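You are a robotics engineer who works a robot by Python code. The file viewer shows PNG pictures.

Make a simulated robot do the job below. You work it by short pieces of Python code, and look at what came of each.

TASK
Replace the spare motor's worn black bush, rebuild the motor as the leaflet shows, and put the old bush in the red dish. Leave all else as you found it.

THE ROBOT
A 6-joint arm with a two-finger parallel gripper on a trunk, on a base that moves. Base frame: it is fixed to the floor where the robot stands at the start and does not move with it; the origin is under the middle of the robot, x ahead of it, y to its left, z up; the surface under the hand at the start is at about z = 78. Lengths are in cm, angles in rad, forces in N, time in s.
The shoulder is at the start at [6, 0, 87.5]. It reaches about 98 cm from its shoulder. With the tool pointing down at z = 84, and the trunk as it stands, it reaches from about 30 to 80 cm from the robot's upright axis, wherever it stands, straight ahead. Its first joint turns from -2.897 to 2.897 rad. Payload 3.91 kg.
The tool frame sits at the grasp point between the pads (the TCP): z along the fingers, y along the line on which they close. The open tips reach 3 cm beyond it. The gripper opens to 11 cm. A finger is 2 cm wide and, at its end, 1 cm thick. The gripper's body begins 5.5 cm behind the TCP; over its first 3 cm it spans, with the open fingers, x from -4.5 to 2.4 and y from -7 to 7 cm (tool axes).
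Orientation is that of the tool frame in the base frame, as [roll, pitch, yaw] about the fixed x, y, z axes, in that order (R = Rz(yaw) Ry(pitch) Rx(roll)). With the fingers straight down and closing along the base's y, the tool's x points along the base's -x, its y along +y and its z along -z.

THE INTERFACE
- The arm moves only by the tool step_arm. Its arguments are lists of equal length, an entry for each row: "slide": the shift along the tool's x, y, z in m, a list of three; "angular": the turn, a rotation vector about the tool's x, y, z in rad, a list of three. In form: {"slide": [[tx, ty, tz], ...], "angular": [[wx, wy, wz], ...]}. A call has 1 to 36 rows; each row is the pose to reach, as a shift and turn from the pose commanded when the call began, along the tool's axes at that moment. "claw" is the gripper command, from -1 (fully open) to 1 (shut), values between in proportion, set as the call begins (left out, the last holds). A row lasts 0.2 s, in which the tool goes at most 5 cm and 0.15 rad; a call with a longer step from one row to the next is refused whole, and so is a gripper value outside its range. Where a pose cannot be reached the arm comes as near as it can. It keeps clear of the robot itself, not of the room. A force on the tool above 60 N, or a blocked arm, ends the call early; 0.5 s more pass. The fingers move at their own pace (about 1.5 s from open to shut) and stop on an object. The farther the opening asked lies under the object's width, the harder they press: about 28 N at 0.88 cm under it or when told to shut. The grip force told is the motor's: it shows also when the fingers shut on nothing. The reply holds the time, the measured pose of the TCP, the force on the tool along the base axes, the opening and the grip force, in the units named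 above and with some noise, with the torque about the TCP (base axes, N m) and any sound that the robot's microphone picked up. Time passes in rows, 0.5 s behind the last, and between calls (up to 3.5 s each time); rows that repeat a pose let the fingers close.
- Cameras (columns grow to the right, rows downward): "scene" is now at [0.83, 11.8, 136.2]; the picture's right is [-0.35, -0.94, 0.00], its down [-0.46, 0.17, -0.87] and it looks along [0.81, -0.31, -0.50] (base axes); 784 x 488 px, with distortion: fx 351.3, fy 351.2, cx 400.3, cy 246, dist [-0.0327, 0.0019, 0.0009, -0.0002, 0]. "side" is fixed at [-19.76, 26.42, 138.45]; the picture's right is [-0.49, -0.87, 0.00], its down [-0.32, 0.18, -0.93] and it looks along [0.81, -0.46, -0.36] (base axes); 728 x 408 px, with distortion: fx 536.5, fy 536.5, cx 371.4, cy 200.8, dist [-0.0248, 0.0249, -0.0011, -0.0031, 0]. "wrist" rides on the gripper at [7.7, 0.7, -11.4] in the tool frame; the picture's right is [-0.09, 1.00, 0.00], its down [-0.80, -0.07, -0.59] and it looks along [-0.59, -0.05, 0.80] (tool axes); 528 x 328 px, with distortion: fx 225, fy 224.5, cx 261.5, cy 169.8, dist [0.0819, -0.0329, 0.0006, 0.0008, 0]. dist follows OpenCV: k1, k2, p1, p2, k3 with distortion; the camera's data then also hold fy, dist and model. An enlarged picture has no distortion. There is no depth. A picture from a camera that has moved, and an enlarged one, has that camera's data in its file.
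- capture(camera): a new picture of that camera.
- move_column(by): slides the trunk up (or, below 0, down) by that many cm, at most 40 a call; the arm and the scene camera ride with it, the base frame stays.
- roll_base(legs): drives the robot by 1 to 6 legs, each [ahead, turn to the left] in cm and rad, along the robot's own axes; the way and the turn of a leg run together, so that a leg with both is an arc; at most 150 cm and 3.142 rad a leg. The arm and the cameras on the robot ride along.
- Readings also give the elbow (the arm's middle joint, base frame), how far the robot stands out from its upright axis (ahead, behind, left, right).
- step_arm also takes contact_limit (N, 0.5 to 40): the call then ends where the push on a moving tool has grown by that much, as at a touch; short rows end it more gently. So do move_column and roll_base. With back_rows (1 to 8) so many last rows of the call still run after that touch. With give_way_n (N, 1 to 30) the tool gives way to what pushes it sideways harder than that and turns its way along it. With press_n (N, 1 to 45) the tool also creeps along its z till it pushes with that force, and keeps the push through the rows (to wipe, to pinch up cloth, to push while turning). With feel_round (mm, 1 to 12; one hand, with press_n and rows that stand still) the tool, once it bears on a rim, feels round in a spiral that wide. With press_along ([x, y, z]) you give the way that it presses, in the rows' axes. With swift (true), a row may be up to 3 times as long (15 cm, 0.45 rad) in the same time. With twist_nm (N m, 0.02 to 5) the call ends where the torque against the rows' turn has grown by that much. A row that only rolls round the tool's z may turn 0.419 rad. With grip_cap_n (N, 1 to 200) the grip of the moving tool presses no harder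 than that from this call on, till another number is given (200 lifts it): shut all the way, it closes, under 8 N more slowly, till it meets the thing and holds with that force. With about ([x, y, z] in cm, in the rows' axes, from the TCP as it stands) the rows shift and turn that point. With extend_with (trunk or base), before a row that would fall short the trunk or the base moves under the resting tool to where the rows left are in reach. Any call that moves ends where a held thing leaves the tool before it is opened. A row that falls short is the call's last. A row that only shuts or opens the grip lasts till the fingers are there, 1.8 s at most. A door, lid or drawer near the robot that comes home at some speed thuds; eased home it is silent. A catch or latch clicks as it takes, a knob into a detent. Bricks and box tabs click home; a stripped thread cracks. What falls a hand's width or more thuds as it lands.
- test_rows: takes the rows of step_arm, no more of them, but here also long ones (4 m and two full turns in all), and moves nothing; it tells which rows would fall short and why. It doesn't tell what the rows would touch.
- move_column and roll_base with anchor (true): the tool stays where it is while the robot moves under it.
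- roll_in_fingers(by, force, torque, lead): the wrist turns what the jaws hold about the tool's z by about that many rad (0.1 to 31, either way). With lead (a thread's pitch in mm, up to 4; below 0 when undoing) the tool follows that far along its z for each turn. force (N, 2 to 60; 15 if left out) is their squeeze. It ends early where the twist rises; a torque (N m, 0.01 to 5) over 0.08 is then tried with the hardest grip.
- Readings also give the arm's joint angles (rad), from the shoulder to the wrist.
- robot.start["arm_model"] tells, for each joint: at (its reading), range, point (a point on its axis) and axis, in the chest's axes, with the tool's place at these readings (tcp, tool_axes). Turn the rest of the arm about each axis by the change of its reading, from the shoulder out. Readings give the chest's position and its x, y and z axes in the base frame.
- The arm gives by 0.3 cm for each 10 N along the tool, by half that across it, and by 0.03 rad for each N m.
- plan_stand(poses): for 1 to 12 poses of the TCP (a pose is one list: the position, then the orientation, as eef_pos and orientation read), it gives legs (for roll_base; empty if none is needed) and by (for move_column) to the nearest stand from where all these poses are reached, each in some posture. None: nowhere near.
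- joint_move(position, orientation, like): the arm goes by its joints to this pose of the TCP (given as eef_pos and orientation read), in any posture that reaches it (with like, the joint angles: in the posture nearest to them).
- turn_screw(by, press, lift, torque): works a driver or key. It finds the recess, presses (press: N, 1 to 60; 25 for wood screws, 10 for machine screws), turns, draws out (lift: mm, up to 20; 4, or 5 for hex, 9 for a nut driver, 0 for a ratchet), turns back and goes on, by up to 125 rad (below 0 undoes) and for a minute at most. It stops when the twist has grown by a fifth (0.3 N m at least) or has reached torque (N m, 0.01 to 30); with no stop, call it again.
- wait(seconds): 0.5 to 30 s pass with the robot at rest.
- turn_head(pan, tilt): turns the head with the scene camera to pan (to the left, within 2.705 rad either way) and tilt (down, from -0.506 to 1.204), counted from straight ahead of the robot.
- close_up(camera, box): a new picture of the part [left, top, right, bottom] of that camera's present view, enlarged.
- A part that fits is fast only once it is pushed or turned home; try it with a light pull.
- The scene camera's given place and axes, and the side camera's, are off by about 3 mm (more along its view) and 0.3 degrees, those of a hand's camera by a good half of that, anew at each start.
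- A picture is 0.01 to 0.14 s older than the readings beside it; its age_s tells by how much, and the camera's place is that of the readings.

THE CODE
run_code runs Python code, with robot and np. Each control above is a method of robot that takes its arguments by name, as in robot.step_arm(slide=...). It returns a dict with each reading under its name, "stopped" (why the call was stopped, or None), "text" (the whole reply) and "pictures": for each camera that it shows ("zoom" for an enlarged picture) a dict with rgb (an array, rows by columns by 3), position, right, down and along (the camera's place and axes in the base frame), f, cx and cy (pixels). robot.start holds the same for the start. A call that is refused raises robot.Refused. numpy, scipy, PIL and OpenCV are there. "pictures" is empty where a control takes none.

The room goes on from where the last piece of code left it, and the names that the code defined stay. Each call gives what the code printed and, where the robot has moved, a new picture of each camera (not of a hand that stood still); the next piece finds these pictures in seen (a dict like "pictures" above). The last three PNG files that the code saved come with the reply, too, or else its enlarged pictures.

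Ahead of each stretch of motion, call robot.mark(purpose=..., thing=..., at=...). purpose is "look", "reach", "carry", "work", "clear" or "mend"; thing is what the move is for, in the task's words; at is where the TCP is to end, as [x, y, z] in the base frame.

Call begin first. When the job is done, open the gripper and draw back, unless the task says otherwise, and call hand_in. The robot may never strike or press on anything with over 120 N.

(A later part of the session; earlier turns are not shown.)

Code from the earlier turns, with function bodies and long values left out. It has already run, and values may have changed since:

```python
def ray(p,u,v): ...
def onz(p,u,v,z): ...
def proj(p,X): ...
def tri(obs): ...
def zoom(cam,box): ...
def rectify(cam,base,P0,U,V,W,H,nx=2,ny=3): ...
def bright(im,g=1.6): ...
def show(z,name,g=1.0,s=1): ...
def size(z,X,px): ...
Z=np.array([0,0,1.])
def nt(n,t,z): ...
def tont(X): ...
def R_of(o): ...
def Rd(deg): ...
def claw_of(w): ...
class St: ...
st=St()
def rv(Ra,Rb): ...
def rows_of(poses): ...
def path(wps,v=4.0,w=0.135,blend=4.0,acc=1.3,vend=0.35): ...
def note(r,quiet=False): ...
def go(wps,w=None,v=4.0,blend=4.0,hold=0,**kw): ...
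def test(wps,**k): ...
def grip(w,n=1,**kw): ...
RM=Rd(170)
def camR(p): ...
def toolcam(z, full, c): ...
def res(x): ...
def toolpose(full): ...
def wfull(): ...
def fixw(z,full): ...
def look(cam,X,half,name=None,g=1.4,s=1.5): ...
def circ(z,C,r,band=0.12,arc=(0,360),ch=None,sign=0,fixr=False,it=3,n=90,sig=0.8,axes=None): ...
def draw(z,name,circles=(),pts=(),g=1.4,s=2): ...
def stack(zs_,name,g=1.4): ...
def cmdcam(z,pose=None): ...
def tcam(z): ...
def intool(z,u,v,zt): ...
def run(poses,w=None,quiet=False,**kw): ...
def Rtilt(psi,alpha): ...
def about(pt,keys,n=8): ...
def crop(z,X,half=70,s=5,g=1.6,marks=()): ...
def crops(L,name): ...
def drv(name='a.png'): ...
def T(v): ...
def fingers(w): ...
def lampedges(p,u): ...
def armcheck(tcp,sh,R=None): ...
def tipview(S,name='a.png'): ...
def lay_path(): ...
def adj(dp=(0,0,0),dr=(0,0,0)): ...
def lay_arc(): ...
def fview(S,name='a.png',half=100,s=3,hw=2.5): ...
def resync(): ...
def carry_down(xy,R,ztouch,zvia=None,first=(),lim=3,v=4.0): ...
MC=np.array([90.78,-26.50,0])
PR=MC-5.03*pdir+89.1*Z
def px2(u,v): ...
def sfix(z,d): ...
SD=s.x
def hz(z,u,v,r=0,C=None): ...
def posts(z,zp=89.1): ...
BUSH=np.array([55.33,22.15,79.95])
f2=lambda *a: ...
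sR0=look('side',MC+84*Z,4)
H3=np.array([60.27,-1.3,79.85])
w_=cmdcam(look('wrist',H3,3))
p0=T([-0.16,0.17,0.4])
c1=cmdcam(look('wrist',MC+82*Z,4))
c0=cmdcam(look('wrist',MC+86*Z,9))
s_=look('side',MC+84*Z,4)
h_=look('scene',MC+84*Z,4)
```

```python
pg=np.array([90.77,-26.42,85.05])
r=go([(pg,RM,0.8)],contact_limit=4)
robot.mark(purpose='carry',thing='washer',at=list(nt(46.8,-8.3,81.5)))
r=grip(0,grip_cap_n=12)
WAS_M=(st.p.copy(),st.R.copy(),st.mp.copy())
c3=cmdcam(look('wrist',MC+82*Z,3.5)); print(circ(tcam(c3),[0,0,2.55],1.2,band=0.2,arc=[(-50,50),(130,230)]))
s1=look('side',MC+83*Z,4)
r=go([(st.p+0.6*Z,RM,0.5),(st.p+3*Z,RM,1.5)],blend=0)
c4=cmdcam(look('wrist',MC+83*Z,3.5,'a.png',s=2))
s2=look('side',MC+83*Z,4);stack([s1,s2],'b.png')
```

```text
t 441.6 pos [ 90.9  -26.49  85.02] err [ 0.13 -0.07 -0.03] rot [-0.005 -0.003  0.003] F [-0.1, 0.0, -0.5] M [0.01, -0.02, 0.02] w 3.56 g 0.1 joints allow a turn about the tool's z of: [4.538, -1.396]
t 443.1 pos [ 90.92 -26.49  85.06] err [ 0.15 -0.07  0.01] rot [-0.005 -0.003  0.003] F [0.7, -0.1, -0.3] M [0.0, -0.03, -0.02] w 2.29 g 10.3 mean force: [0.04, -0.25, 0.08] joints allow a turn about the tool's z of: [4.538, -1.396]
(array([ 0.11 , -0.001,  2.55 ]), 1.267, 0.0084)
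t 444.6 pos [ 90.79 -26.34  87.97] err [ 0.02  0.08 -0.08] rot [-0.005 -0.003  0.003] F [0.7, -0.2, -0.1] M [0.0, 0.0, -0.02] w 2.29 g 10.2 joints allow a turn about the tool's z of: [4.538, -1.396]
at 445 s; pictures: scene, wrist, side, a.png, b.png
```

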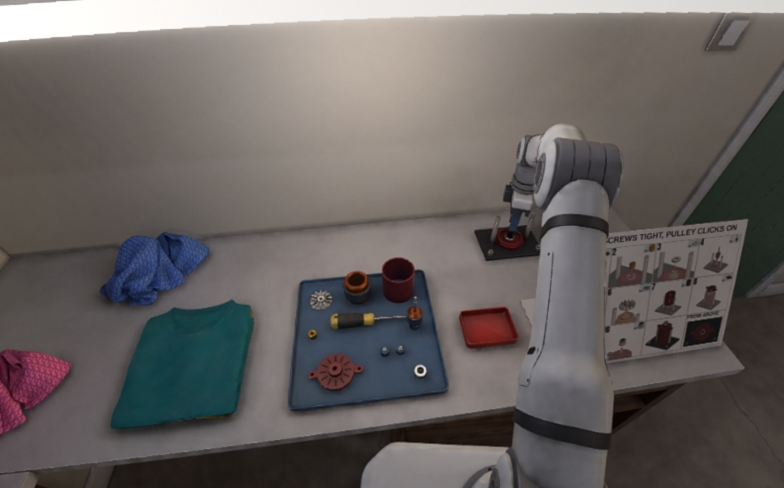

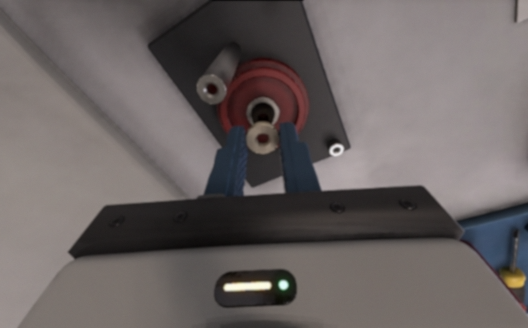

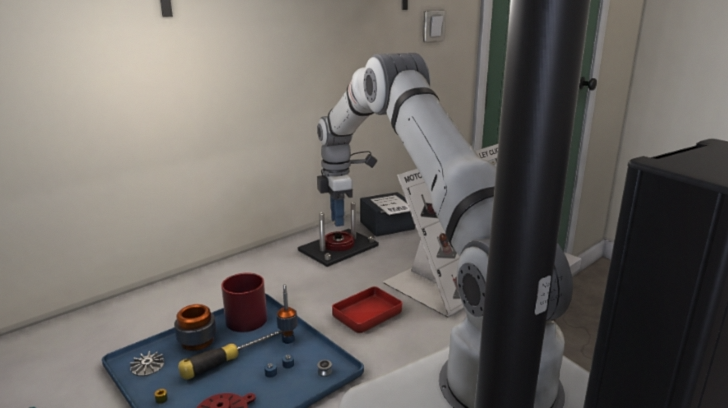

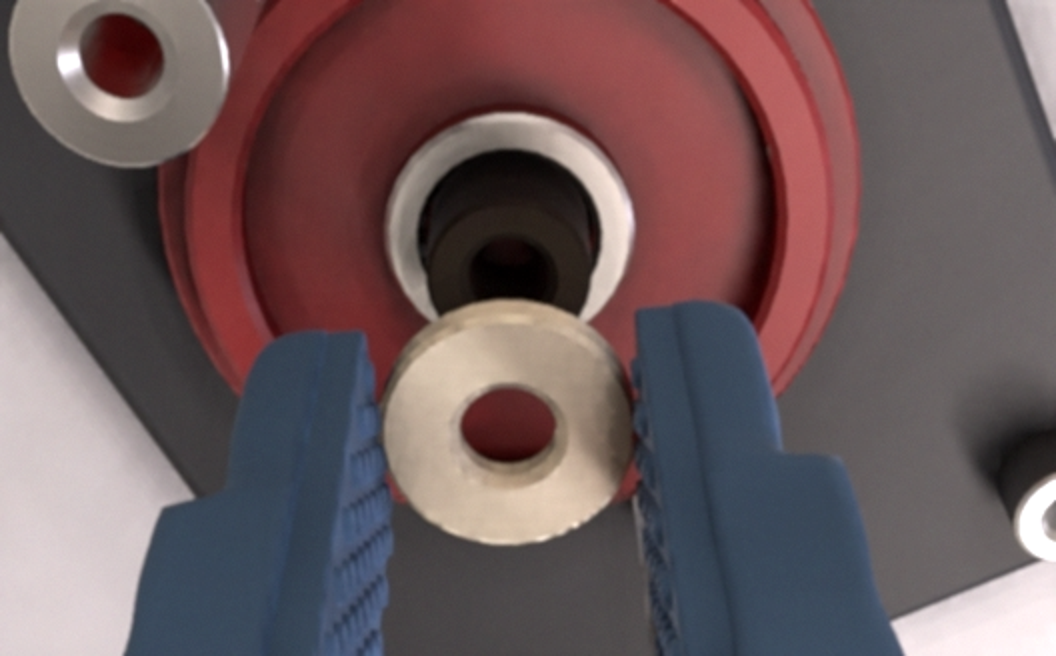

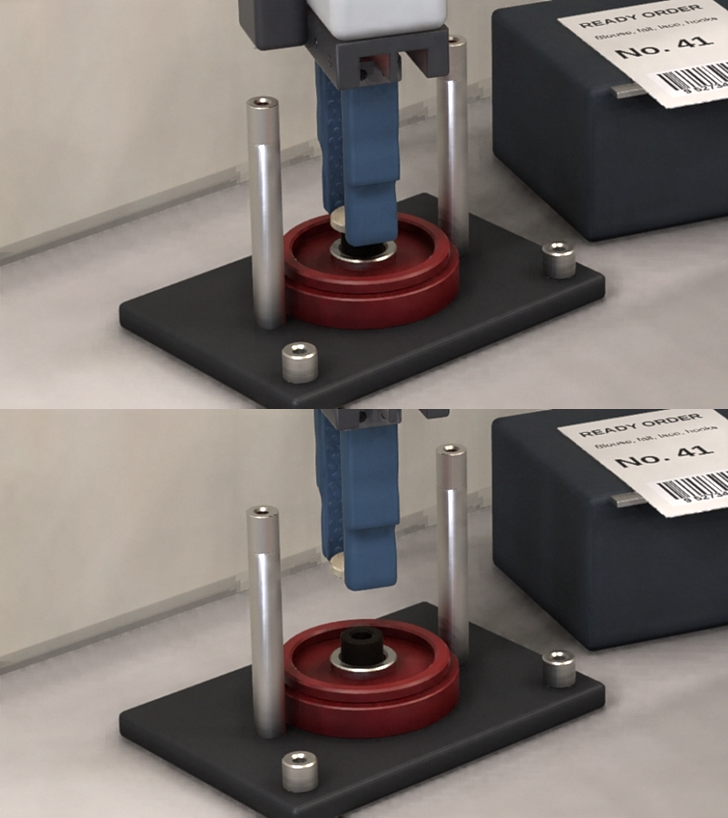

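```python
xy=nt(46.8,-8.3,0)
r=go([(np.r_[st.p[:2],96.5],RM),(nt(70,-32,97),RM),(xy+96*Z+nt(2,-2,0),RM),(xy+86*Z,RM),(xy+82.1*Z,RM,2.0)],blend=3)
r=go([(xy+80.7*Z,RM,0.25)],contact_limit=3)
WAS_T=(st.p.copy(),st.R.copy(),st.mp.copy())
robot.mark(purpose='clear',thing='washer',at=list(st.p+6*Z))
r=grip(3.2,grip_cap_n=200)
c2=cmdcam(look('wrist',st.p-3*Z,3.5)); print('washer in tool',circ(tcam(c2),[0,0,2.68],1.2,band=0.2)); show(c2,'a.png',1.4)
```

```text
t 449.5 pos [47.54  3.19 81.99] err [ 0.124 -0.109 -0.11 ] rot [-0.005 -0.003  0.005] F [-0.3, 0.6, 0.0] M [-0.02, -0.01, 0.0] w 2.29 g 10.9 joints allow a turn about the tool's z of: [3.665, -2.269]
t 450.8 pos [47.51  3.23 81.46] err [ 0.094 -0.069  0.002] rot [-0.005 -0.003  0.003] F [1.3, -0.3, 1.6] M [0.02, -0.05, -0.05] w 2.29 g 10.0 joints allow a turn about the tool's z of: [3.665, -2.269] stopped in row 4: the force on the tool changed by as much as was asked; the commanded pose now lies on the row's line, as far along as the tool got
cmd now [47.416  3.299 81.458]
t 451.6 pos [47.52  3.23 81.46] err [ 0.104 -0.069  0.002] rot [-0.005 -0.003  0.003] F [0.7, -0.3, 0.9] M [0.01, 0.02, 0.02] w 3.16 g 0.2 mean force: [0.48, 0.09, 0.77] joints allow a turn about the tool's z of: [3.665, -2.269]
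washer in tool (array([ 0.015, -0.013,  2.68 ]), 1.202, 0.0042)
at 452 s; pictures: scene, wrist, side, a.png
```

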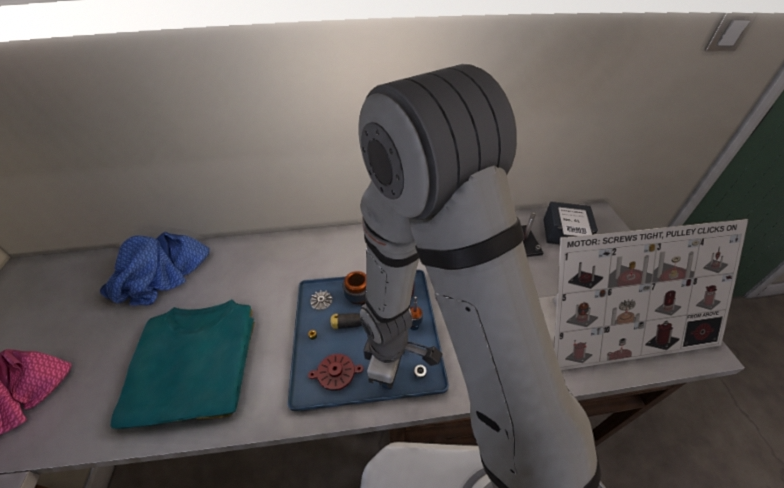

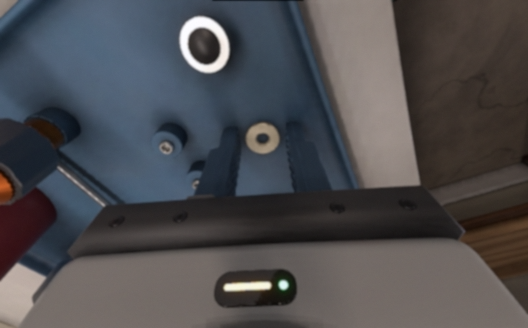

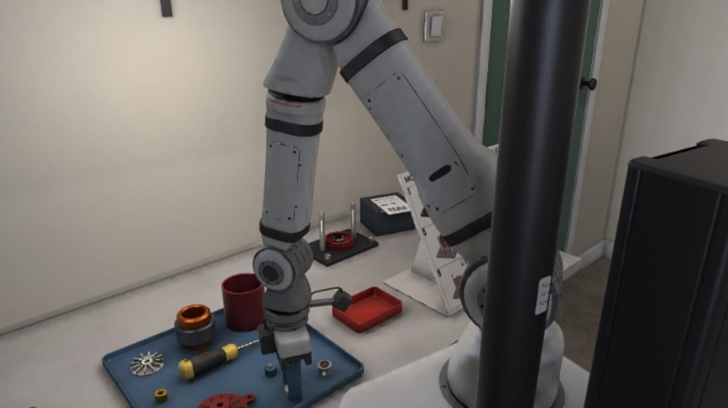

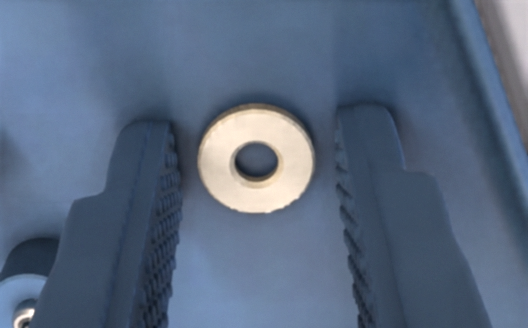

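```python
robot.mark(purpose='reach',thing='worn black bush',at=list(MC+84.4*Z))
r=go([(np.r_[st.p[:2],96.5],RM),(nt(70,-32,97),RM),(MC+96.5*Z,RM),(MC+86.8*Z,RM,2.0)],blend=3.5)
c1=cmdcam(look('wrist',MC+82*Z,4))
print('bell',circ(c1,MC+81.18*Z,3.1,band=0.2,arc=(-170,10)),'ring',circ(c1,MC+81.0*Z,1.4,band=0.2,arc=(-190,30)),'bush',circ(c1,MC+82.16*Z,0.9,band=0.2,arc=(10,170)))
draw(c1,'a.png',g=2)
```

```text
t 456.9 pos [ 90.77 -26.71  86.9 ] err [-0.01 -0.21  0.1 ] rot [-0.004  0.     0.004] F [-0.5, -0.2, -0.2] M [-0.01, 0.0, 0.0] w 3.19 g 0.1 joints allow a turn about the tool's z of: [4.538, -1.396]
bell (array([ 90.642, -26.496,  81.18 ]), 3.015, 0.0088) ring (array([ 90.693, -26.453,  81.   ]), 1.39, 0.0045) bush (array([ 90.708, -26.453,  82.16 ]), 0.871, 0.0043)
at 457 s; pictures: scene, wrist, side, a.png
```

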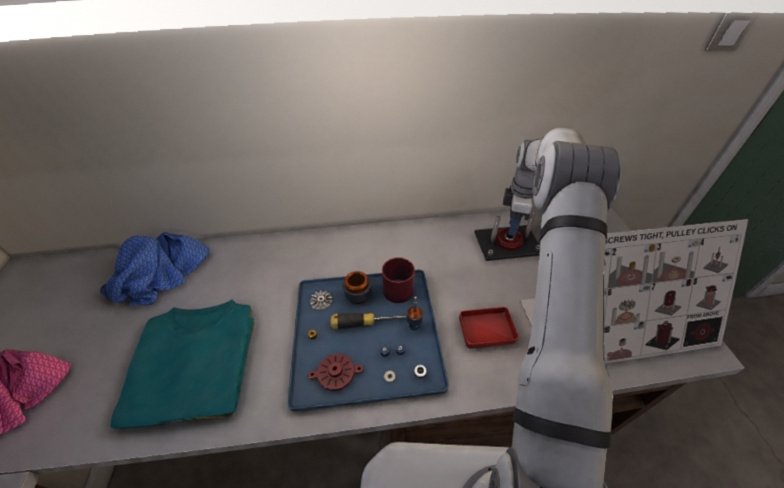

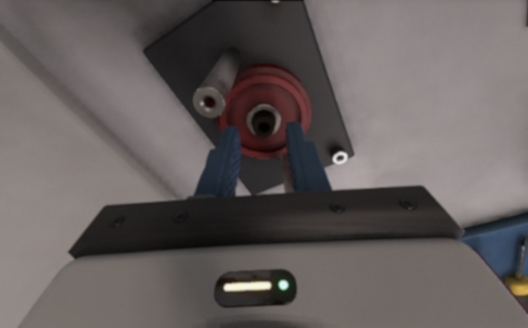

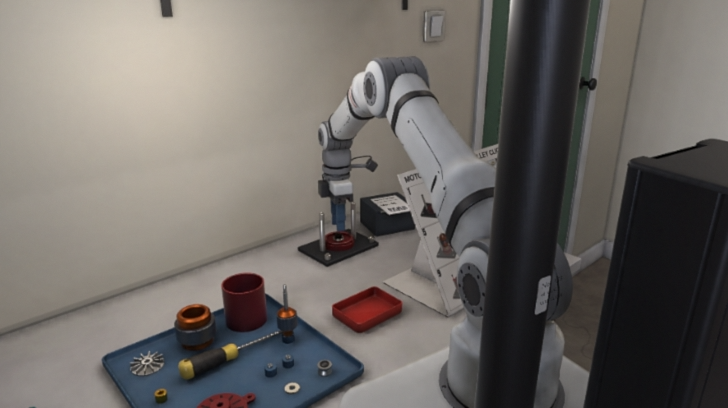

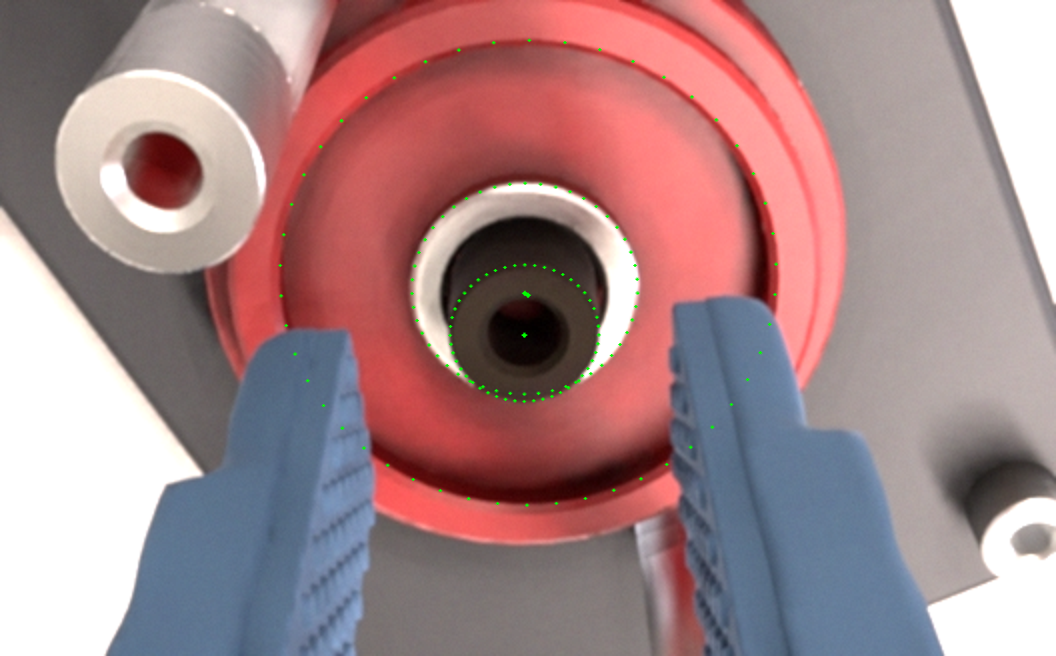

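```python
pg=np.array([90.71,-26.46,84.4])
r=go([(pg,RM,0.8)],contact_limit=4)
xy=nt(55.4,-31.8,0); RDish=Rd(130)
robot.mark(purpose='carry',thing='worn black bush',at=list(xy+82.1*Z))
r=grip(0)
BUS_M=(st.p.copy(),st.R.copy(),st.mp.copy())
c3=cmdcam(look('wrist',MC+82*Z,3.5)); print(circ(tcam(c3),[0,0,2.25],0.88,band=0.15,arc=[(130,230)]))
r=go([(st.p+0.7*Z,RM,0.4),(st.p+2.5*Z,RM,1.2)],blend=0,contact_limit=15)
c4=cmdcam(look('wrist',MC+81.5*Z,3.5,'a.png',s=2,g=1.8))
s2=look('side',MC+82*Z,4);show(s2,'b.png',1.5,1.5)
```

```text
t 458.4 pos [ 90.66 -26.49  84.63] err [-0.05 -0.03  0.23] rot [-0.004 -0.002  0.004] F [0.0, -0.3, 0.4] M [0.02, -0.02, 0.0] w 3.19 g 0.1 joints allow a turn about the tool's z of: [4.538, -1.396]
t 459.2 pos [ 90.76 -26.39  84.59] err [0.05 0.07 0.19] rot [-0.004  0.     0.004] F [-1.1, -0.4, -0.4] M [0.0, 0.03, 0.03] w 1.64 g 27.6 mean force: [-0.03, 0.22, 0.25] joints allow a turn about the tool's z of: [4.538, -1.396]
(array([0.185, 0.011, 2.25 ]), 0.889, 0.006)
t 460.8 pos [ 90.86 -26.45  87.18] err [0.15 0.01 0.28] rot [-0.004  0.     0.004] F [-0.7, 0.7, -0.5] M [-0.05, 0.0, 0.04] w 1.63 g 28.1 joints allow a turn about the tool's z of: [4.538, -1.396]
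at 461 s; pictures: scene, wrist, side, a.png, b.png
```

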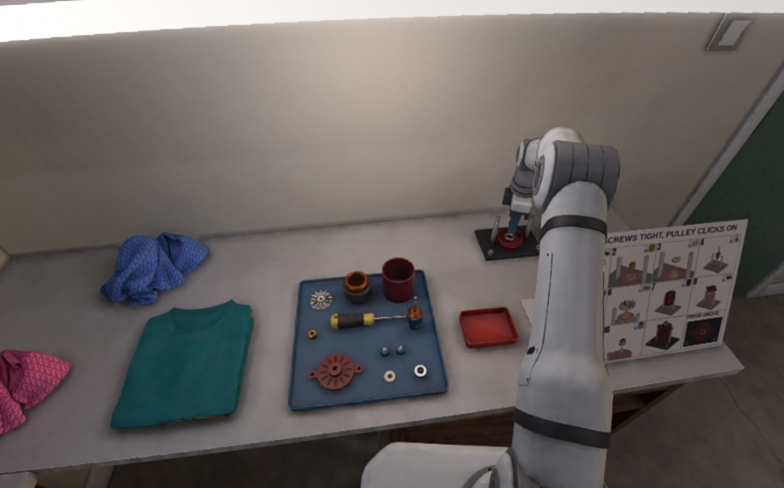

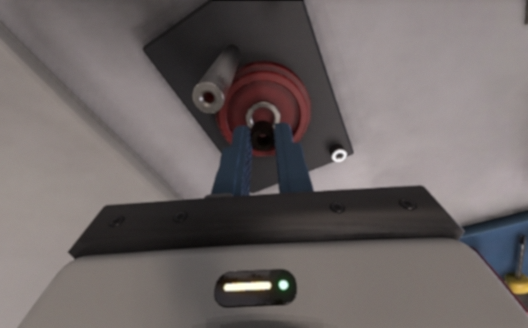

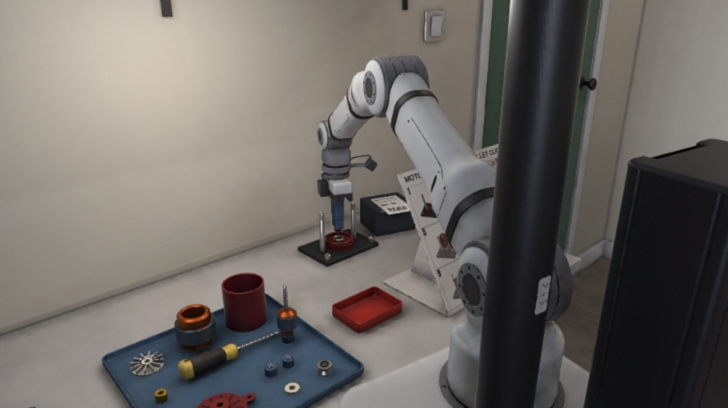

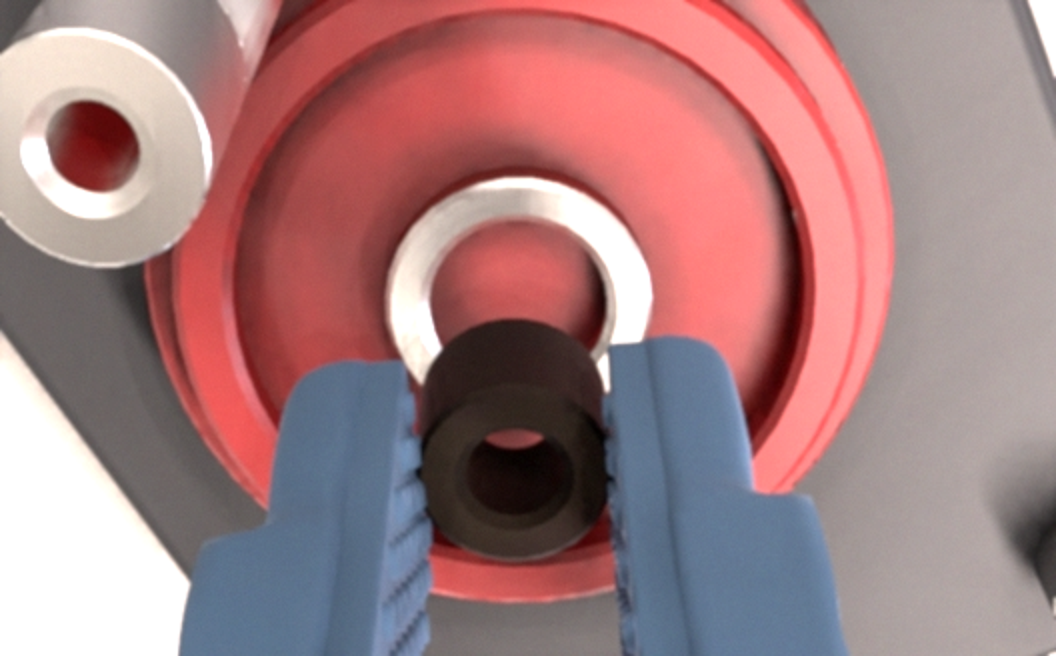

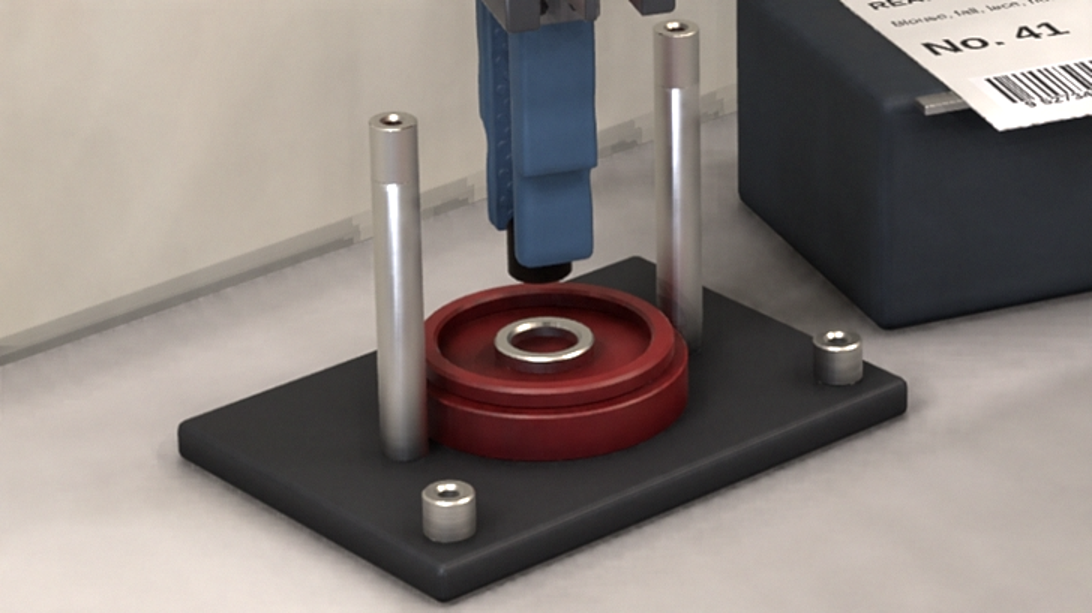

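```python
adj((0.06,0,0.2))
print('ring',circ(c4,np.r_[90.72,-26.46,80.8],1.39,band=0.25,arc=(-170,10)),circ(c4,np.r_[90.72,-26.46,80.7],0.95,band=0.15,arc=(-170,10)))
wps=[(np.r_[st.p[:2],96],RM),(nt(72,-32,95.5),Rd(135)),(xy+91*Z,RDish),(xy+83.2*Z,RDish,2.0)]
r=go(wps,blend=3)
r=go([(xy+81.3*Z,RDish,0.25)],contact_limit=3)
robot.mark(purpose='clear',thing='worn black bush',at=list(st.p+10*Z))
r=grip(3.0)
c2=look('wrist',st.p-3*Z,7,'a.png',s=2)
```

```text
ring (array([ 90.645, -26.513,  80.8  ]), 1.388, 0.0058) (array([ 90.614, -26.44 ,  80.7  ]), 0.993, 0.0063)
t 464.5 pos [ 61.37 -17.54  82.95] err [-0.089 -0.127 -0.25 ] rot [-0.004 -0.002  0.001] F [-0.7, 0.0, -0.2] M [0.02, -0.02, 0.01] w 1.63 g 27.9 joints allow a turn about the tool's z of: [3.665, -2.269]
t 465.9 pos [ 61.41 -17.36  82.39] err [-0.049  0.053 -0.002] rot [-0.004 -0.002  0.001] F [0.9, 0.4, 1.8] M [0.0, -0.01, 0.02] w 1.63 g 28.0 joints allow a turn about the tool's z of: [3.665, -2.269] stopped in row 5: the force on the tool changed by as much as was asked; the commanded pose now lies on the row's line, as far along as the tool got
cmd now [ 61.459 -17.413  82.392]
t 466.7 pos [ 61.42 -17.36  82.36] err [-0.039  0.053 -0.032] rot [-0.004 -0.002  0.001] F [1.1, 0.3, -0.3] M [-0.01, -0.02, -0.02] w 3.02 g 0.1 mean force: [0.1, 0.2, 0.68] joints allow a turn about the tool's z of: [3.665, -2.269]
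at 467 s; pictures: scene, wrist, side, a.png
```

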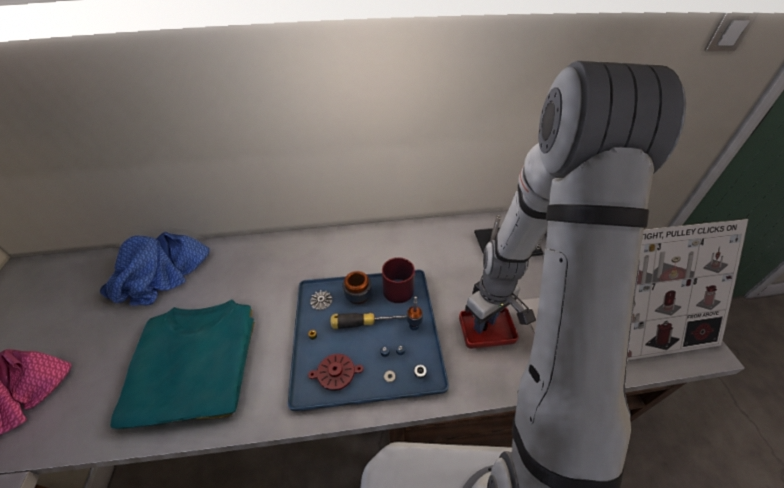

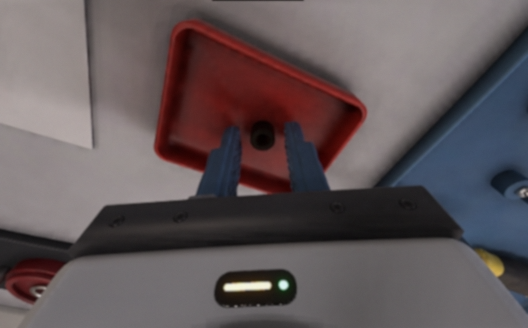

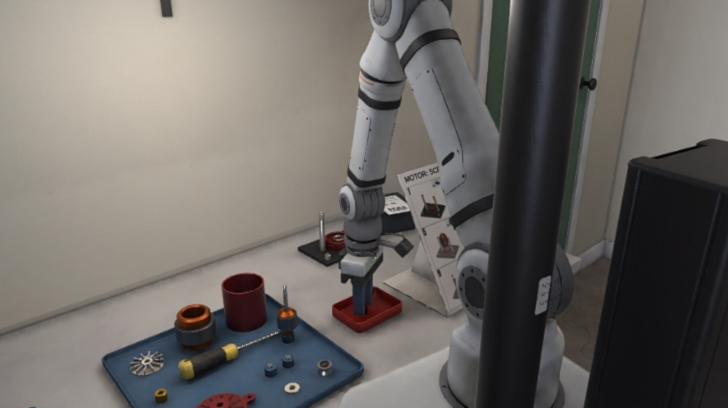

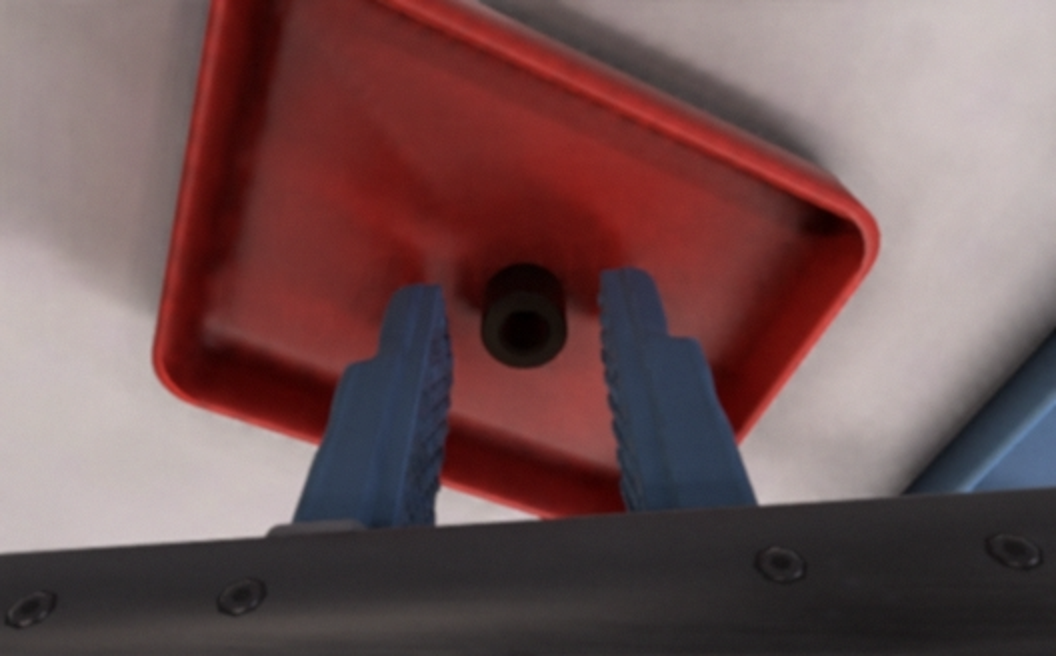

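```python
bxy=np.r_[BUSH[:2],0]
robot.mark(purpose='reach',thing='new bush',at=list(bxy+82.15*Z))
r=go([(np.r_[st.p[:2],96],Rd(135)),(nt(57.5,-8,96.5),Rd(160)),(bxy+91*Z,RM),(bxy+84.5*Z,RM,2.0)],blend=4)
c1=cmdcam(look('wrist',BUSH,3.5)); b=circ(c1,BUSH-0.05*Z,0.9,band=0.3); print(b,circ(c1,b[0],0.52,band=0.07)); draw(c1,'a.png')
s_=look('side',BUSH+1*Z,3); show(s_,'b.png',1.4)
```

```text
t 470.9 pos [55.33 22.05 84.27] err [ 0.   -0.1  -0.23] rot [-0.003  0.003  0.   ] F [0.5, 0.0, 0.3] M [0.0, 0.01, -0.01] w 3.02 g 0.0 joints allow a turn about the tool's z of: [3.491, -2.443]
(array([55.36 , 22.228, 79.9  ]), 0.894, 0.0127) (array([55.377, 22.274, 79.9  ]), 0.536, 0.0033)
at 471 s; pictures: scene, wrist, side, a.png, b.png
```

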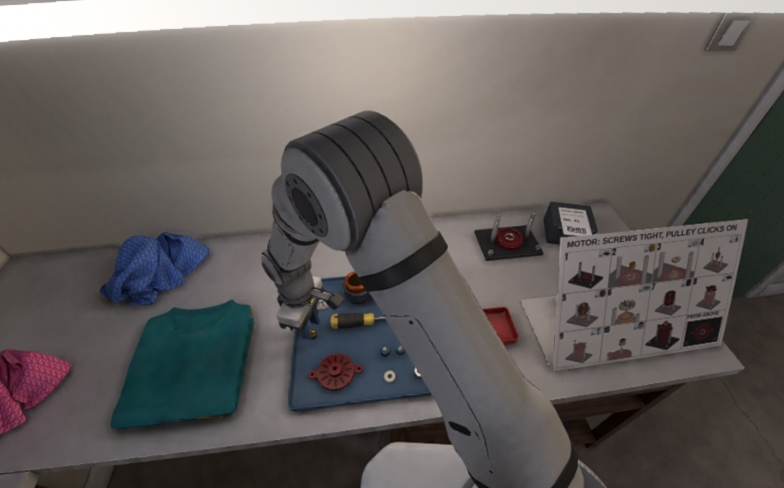

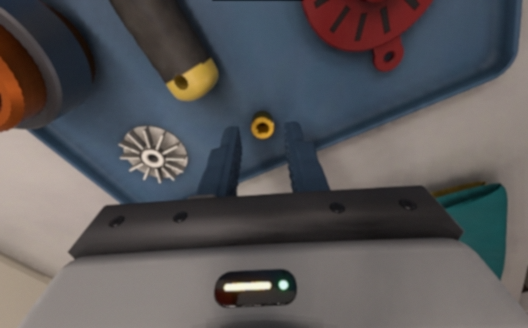

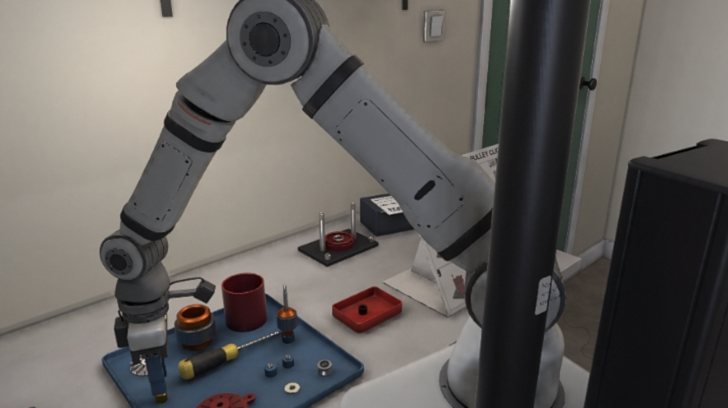

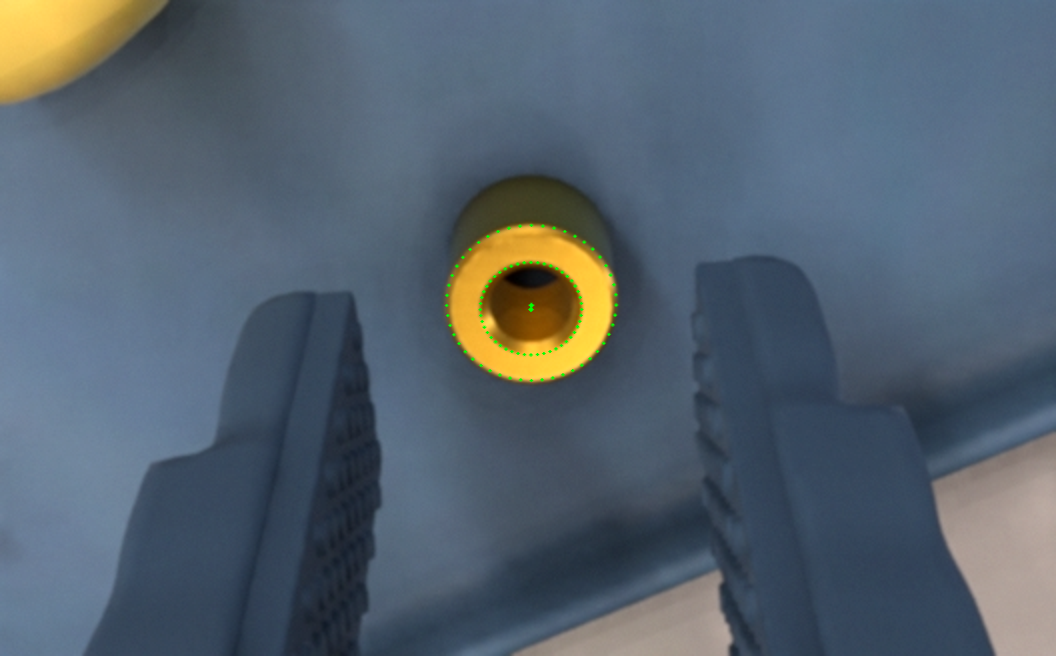

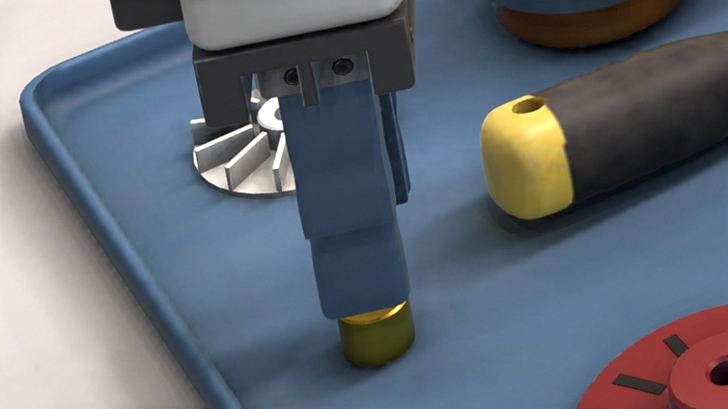

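```python
adj((0,-0.03,-0.15))
r=go([(np.array([55.35,22.16,82.15]),RM,0.8)],contact_limit=4)
robot.mark(purpose='carry',thing='new bush',at=list(MC+84.45*Z))
r=grip(0)
c2=cmdcam(look('wrist',BUSH,3.5)); print('bush in tool',circ(tcam(c2),[0,0,2.25],0.536,band=0.15))
r=go([(np.r_[st.p[:2],91],RM),(nt(64,-4,97),RM),(nt(76,-34,97.5),RM),(MC+97*Z,RM),(MC+85.5*Z,RM,2.0)],blend=3.5)
c1=cmdcam(look('wrist',MC+81.5*Z,4))
print('bush in tool',circ(tcam(c1),[0,0,2.25],0.536,band=0.15))
print('bell',circ(c1,MC+81.18*Z,3.05,band=0.2,arc=(-160,0)),'ring',circ(c1,MC+81.0*Z,1.39,band=0.2,arc=(-150,-50),fixr=True))
draw(c1,'a.png')
s_=look('side',MC+81.5*Z,2);h_=look('scene',MC+81.5*Z,2)
crops([crop(s_,MC+81.7*Z,half=80,s=4),crop(h_,MC+81.7*Z,half=80,s=4)],'b.png')
```

```text
t 472.2 pos [55.32 22.11 82.18] err [-0.03 -0.05  0.03] rot [-0.003  0.003  0.   ] F [0.4, -0.3, 0.8] M [-0.02, 0.01, 0.0] w 3.02 g 0.1 joints allow a turn about the tool's z of: [3.491, -2.443]
t 473.0 pos [55.33 22.11 82.16] err [-0.02 -0.05  0.01] rot [-0.003  0.003  0.   ] F [0.2, -0.1, -0.2] M [0.0, 0.0, 0.02] w 1.66 g 28.0 mean force: [-0.2, -0.13, 0.04] joints allow a turn about the tool's z of: [3.491, -2.443]
bush in tool (array([-0.019, -0.009,  2.25 ]), 0.534, 0.0055)
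t 478.6 pos [ 90.61 -26.49  85.66] err [-0.17  0.01  0.16] rot [-0.004  0.001  0.   ] F [1.4, 0.0, -0.7] M [0.0, -0.01, -0.01] w 1.66 g 27.8 joints allow a turn about the tool's z of: [4.538, -1.396]
bush in tool (array([-0.031, -0.009,  2.25 ]), 0.527, 0.0087)
bell (array([ 90.757, -26.684,  81.18 ]), 2.975, 0.0102) ring (array([ 90.799, -26.589,  81.   ]), 1.39, 0.0029)
at 479 s; pictures: scene, wrist, side, a.png, b.png
```

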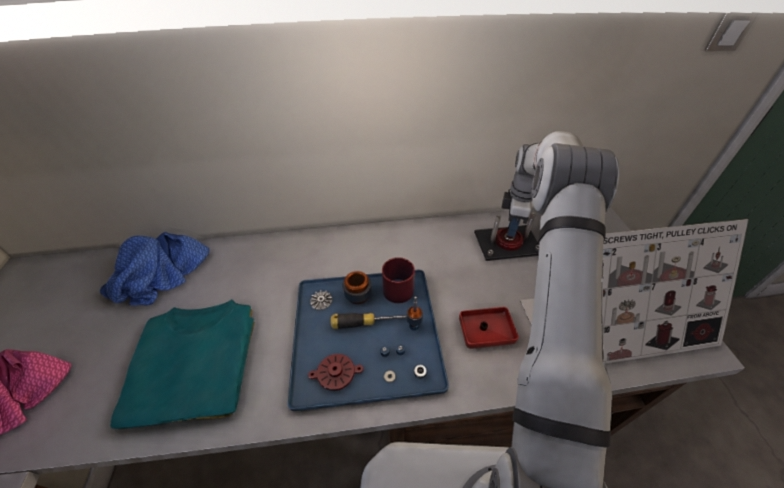

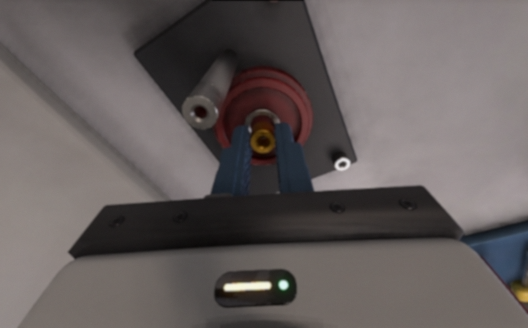

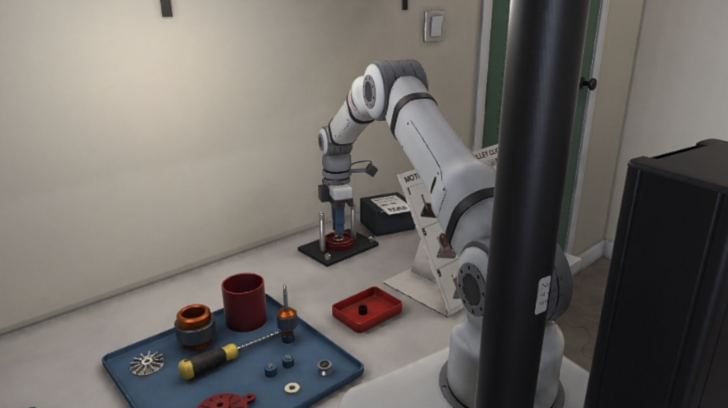

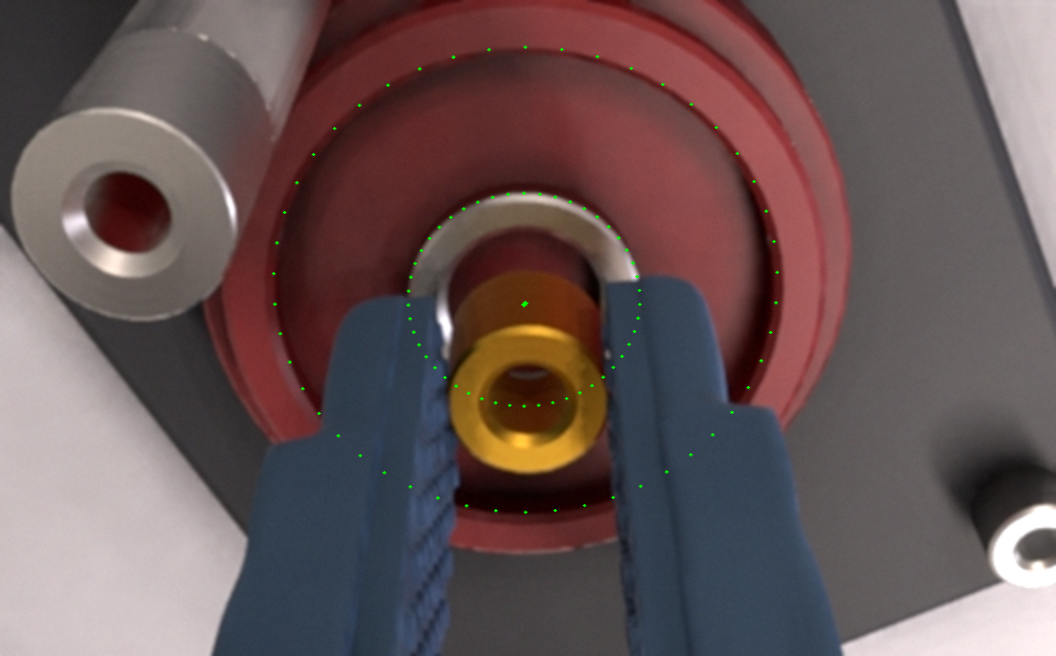

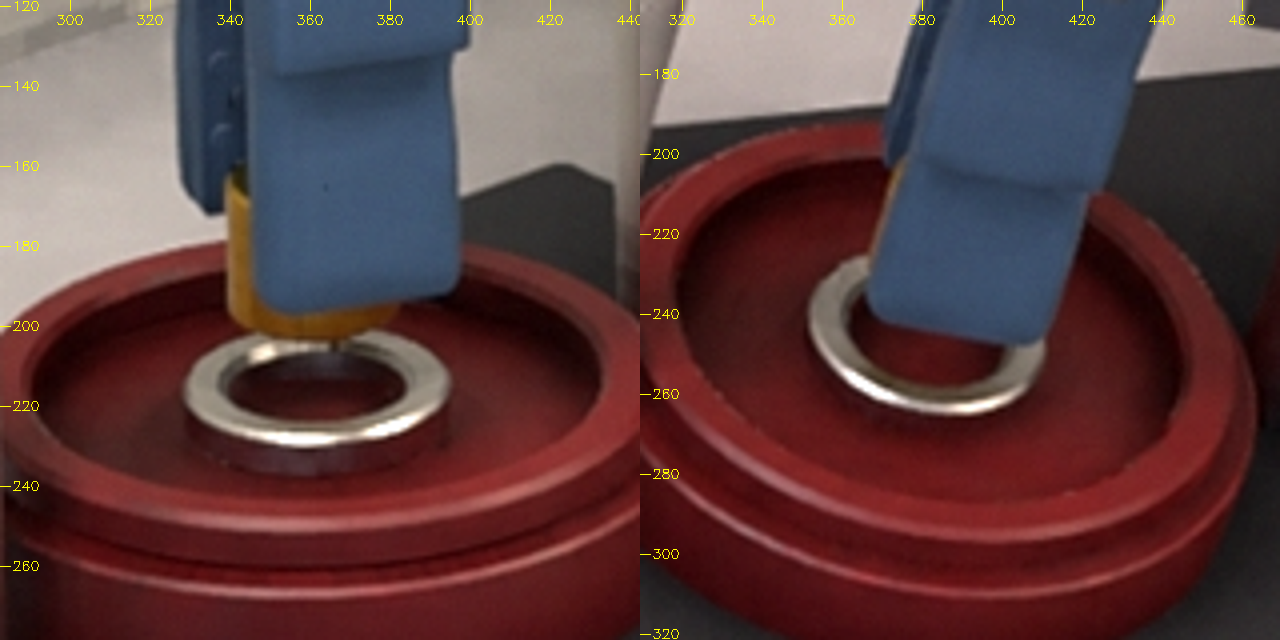

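```python
p0=T([0.04,-0.03,0.2])
r=go([(p0,RM,0.3),(np.r_[p0[:2],83.7],RM,0.25)],blend=0.02,contact_limit=4)
s_=look('side',MC+81.5*Z,2);h_=look('scene',MC+81.5*Z,2)
crops([crop(s_,MC+81.7*Z,half=80,s=4),crop(h_,MC+81.7*Z,half=80,s=4)],'b.png')
c1=cmdcam(look('wrist',MC+81.5*Z,3,'a.png',s=2))
```

```text
t 480.8 pos [ 90.87 -26.57  84.38] err [ 0.067 -0.025  0.004] rot [-0.004  0.001  0.   ] F [0.0, -1.1, 1.6] M [-0.05, 0.0, -0.01] w 1.66 g 27.8 joints allow a turn about the tool's z of: [4.538, -1.396] stopped in row 8: the force on the tool changed by as much as was asked; the commanded pose now lies on the row's line, as far along as the tool got
cmd now [ 90.803 -26.545  84.376]
at 481 s; pictures: scene, wrist, side, b.png, a.png
```

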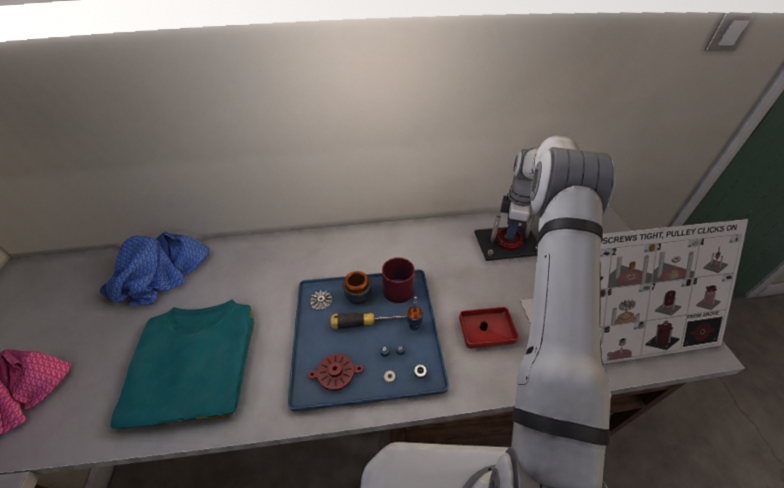

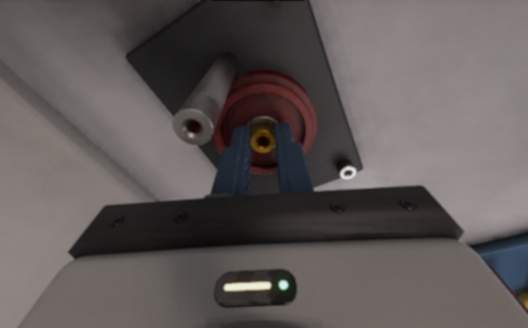

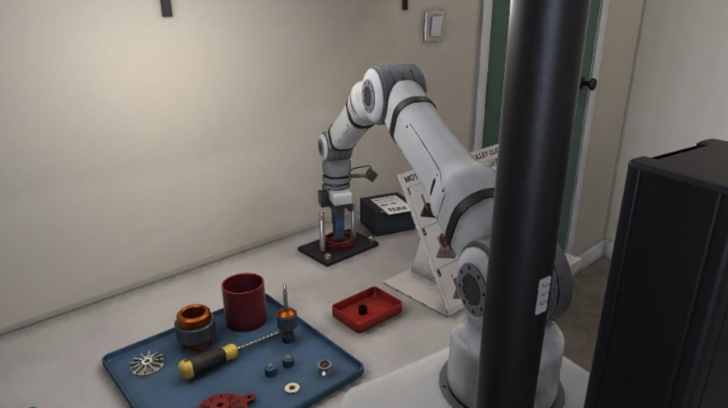

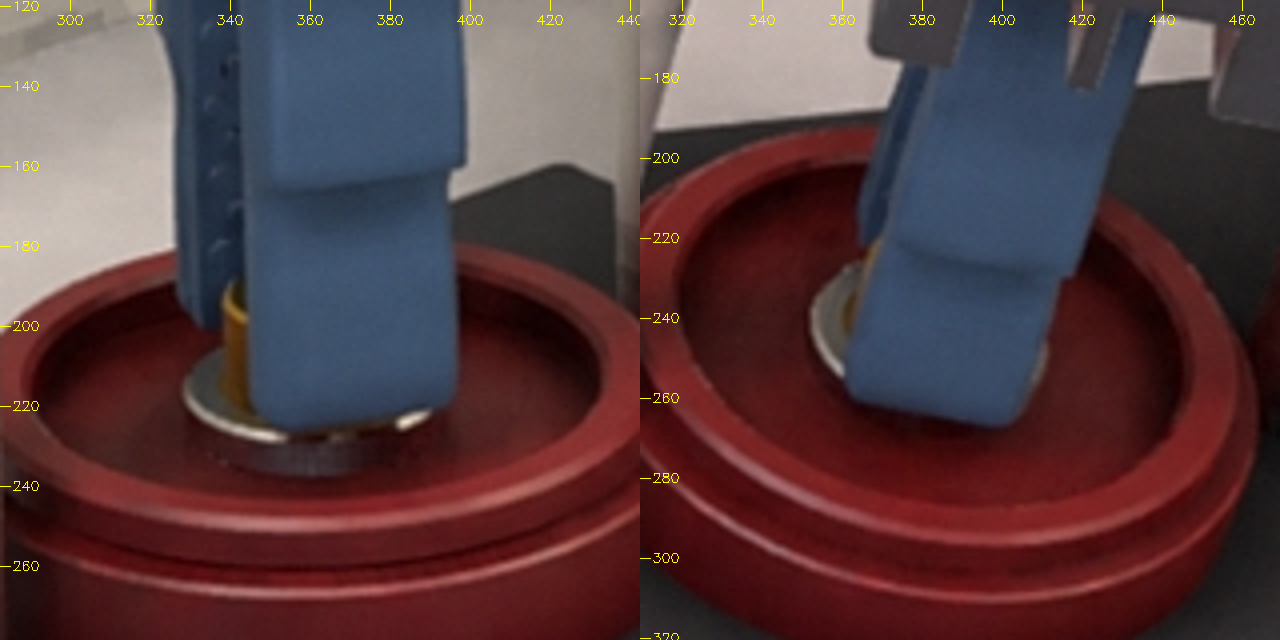

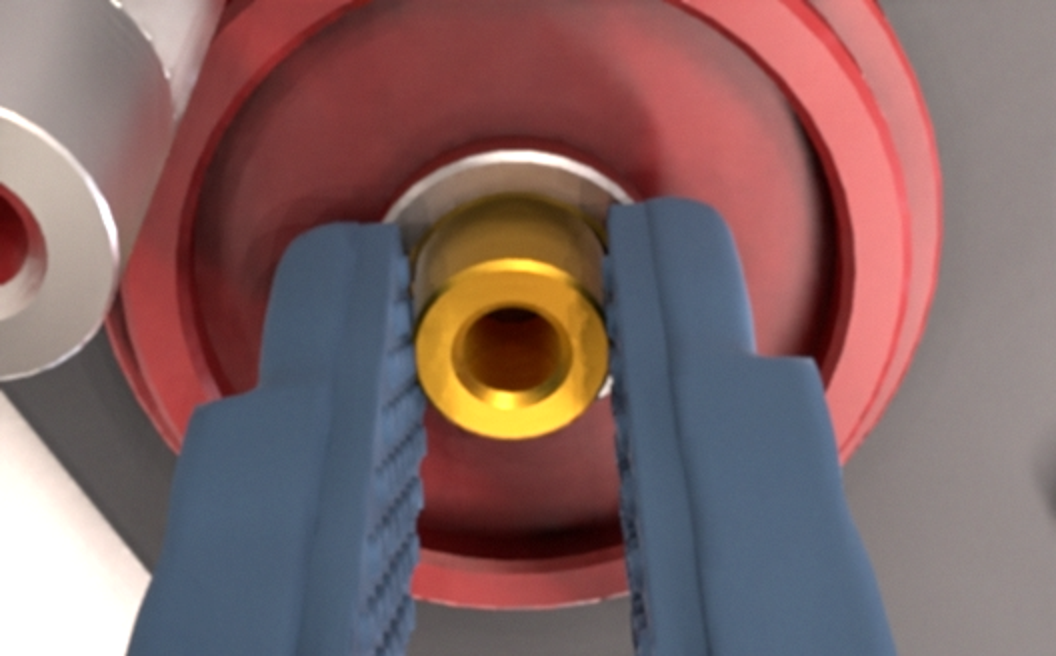

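```python
robot.mark(purpose='clear',thing='new bush',at=list(st.p+11*Z))
r=grip(3.2)
robot.mark(purpose='reach',thing='washer',at=list(WAS_T[0]))
xy=np.r_[WAS_T[0][:2],0]
r=go([(np.r_[st.p[:2],96.5],RM),(nt(70,-32,97),RM),(xy+96*Z+nt(2,-2,0),RM),(xy+86*Z,RM),(xy+82.8*Z,RM,2.0)],blend=3)
c2=cmdcam(look('wrist',xy+78.8*Z,3.5)); b=circ(c2,xy+78.78*Z,1.2,band=0.25,arc=(10,170)); print(b,b[0]-xy); draw(c2,'a.png')
s_=look('side',MC+81.5*Z,2); crops([crop(s_,MC+81.7*Z,half=80,s=4),crop(sR0,MC+81.7*Z,half=80,s=4)],'b.png')
print(hz(sfix(s_,SD),0,0))
```

```text
t 481.6 pos [ 90.9  -26.57  84.34] err [ 0.097 -0.025 -0.036] rot [-0.003  0.003  0.   ] F [-0.1, 0.8, -0.2] M [0.0, -0.02, 0.01] w 3.19 g 0.0 mean force: [-0.38, -0.05, 0.43] joints allow a turn about the tool's z of: [4.538, -1.396]
t 486.4 pos [47.16  3.16 82.5 ] err [-0.256 -0.139 -0.3  ] rot [-0.003  0.003  0.   ] F [-0.3, -1.0, 0.7] M [0.0, -0.03, 0.01] w 3.19 g 0.1 joints allow a turn about the tool's z of: [3.665, -2.269]
(array([47.668,  3.425, 78.78 ]), 1.181, 0.0056) [ 0.253  0.125 78.78 ]
(np.float64(91.11), np.float64(-14.41))
at 486 s; pictures: scene, wrist, side, a.png, b.png
```

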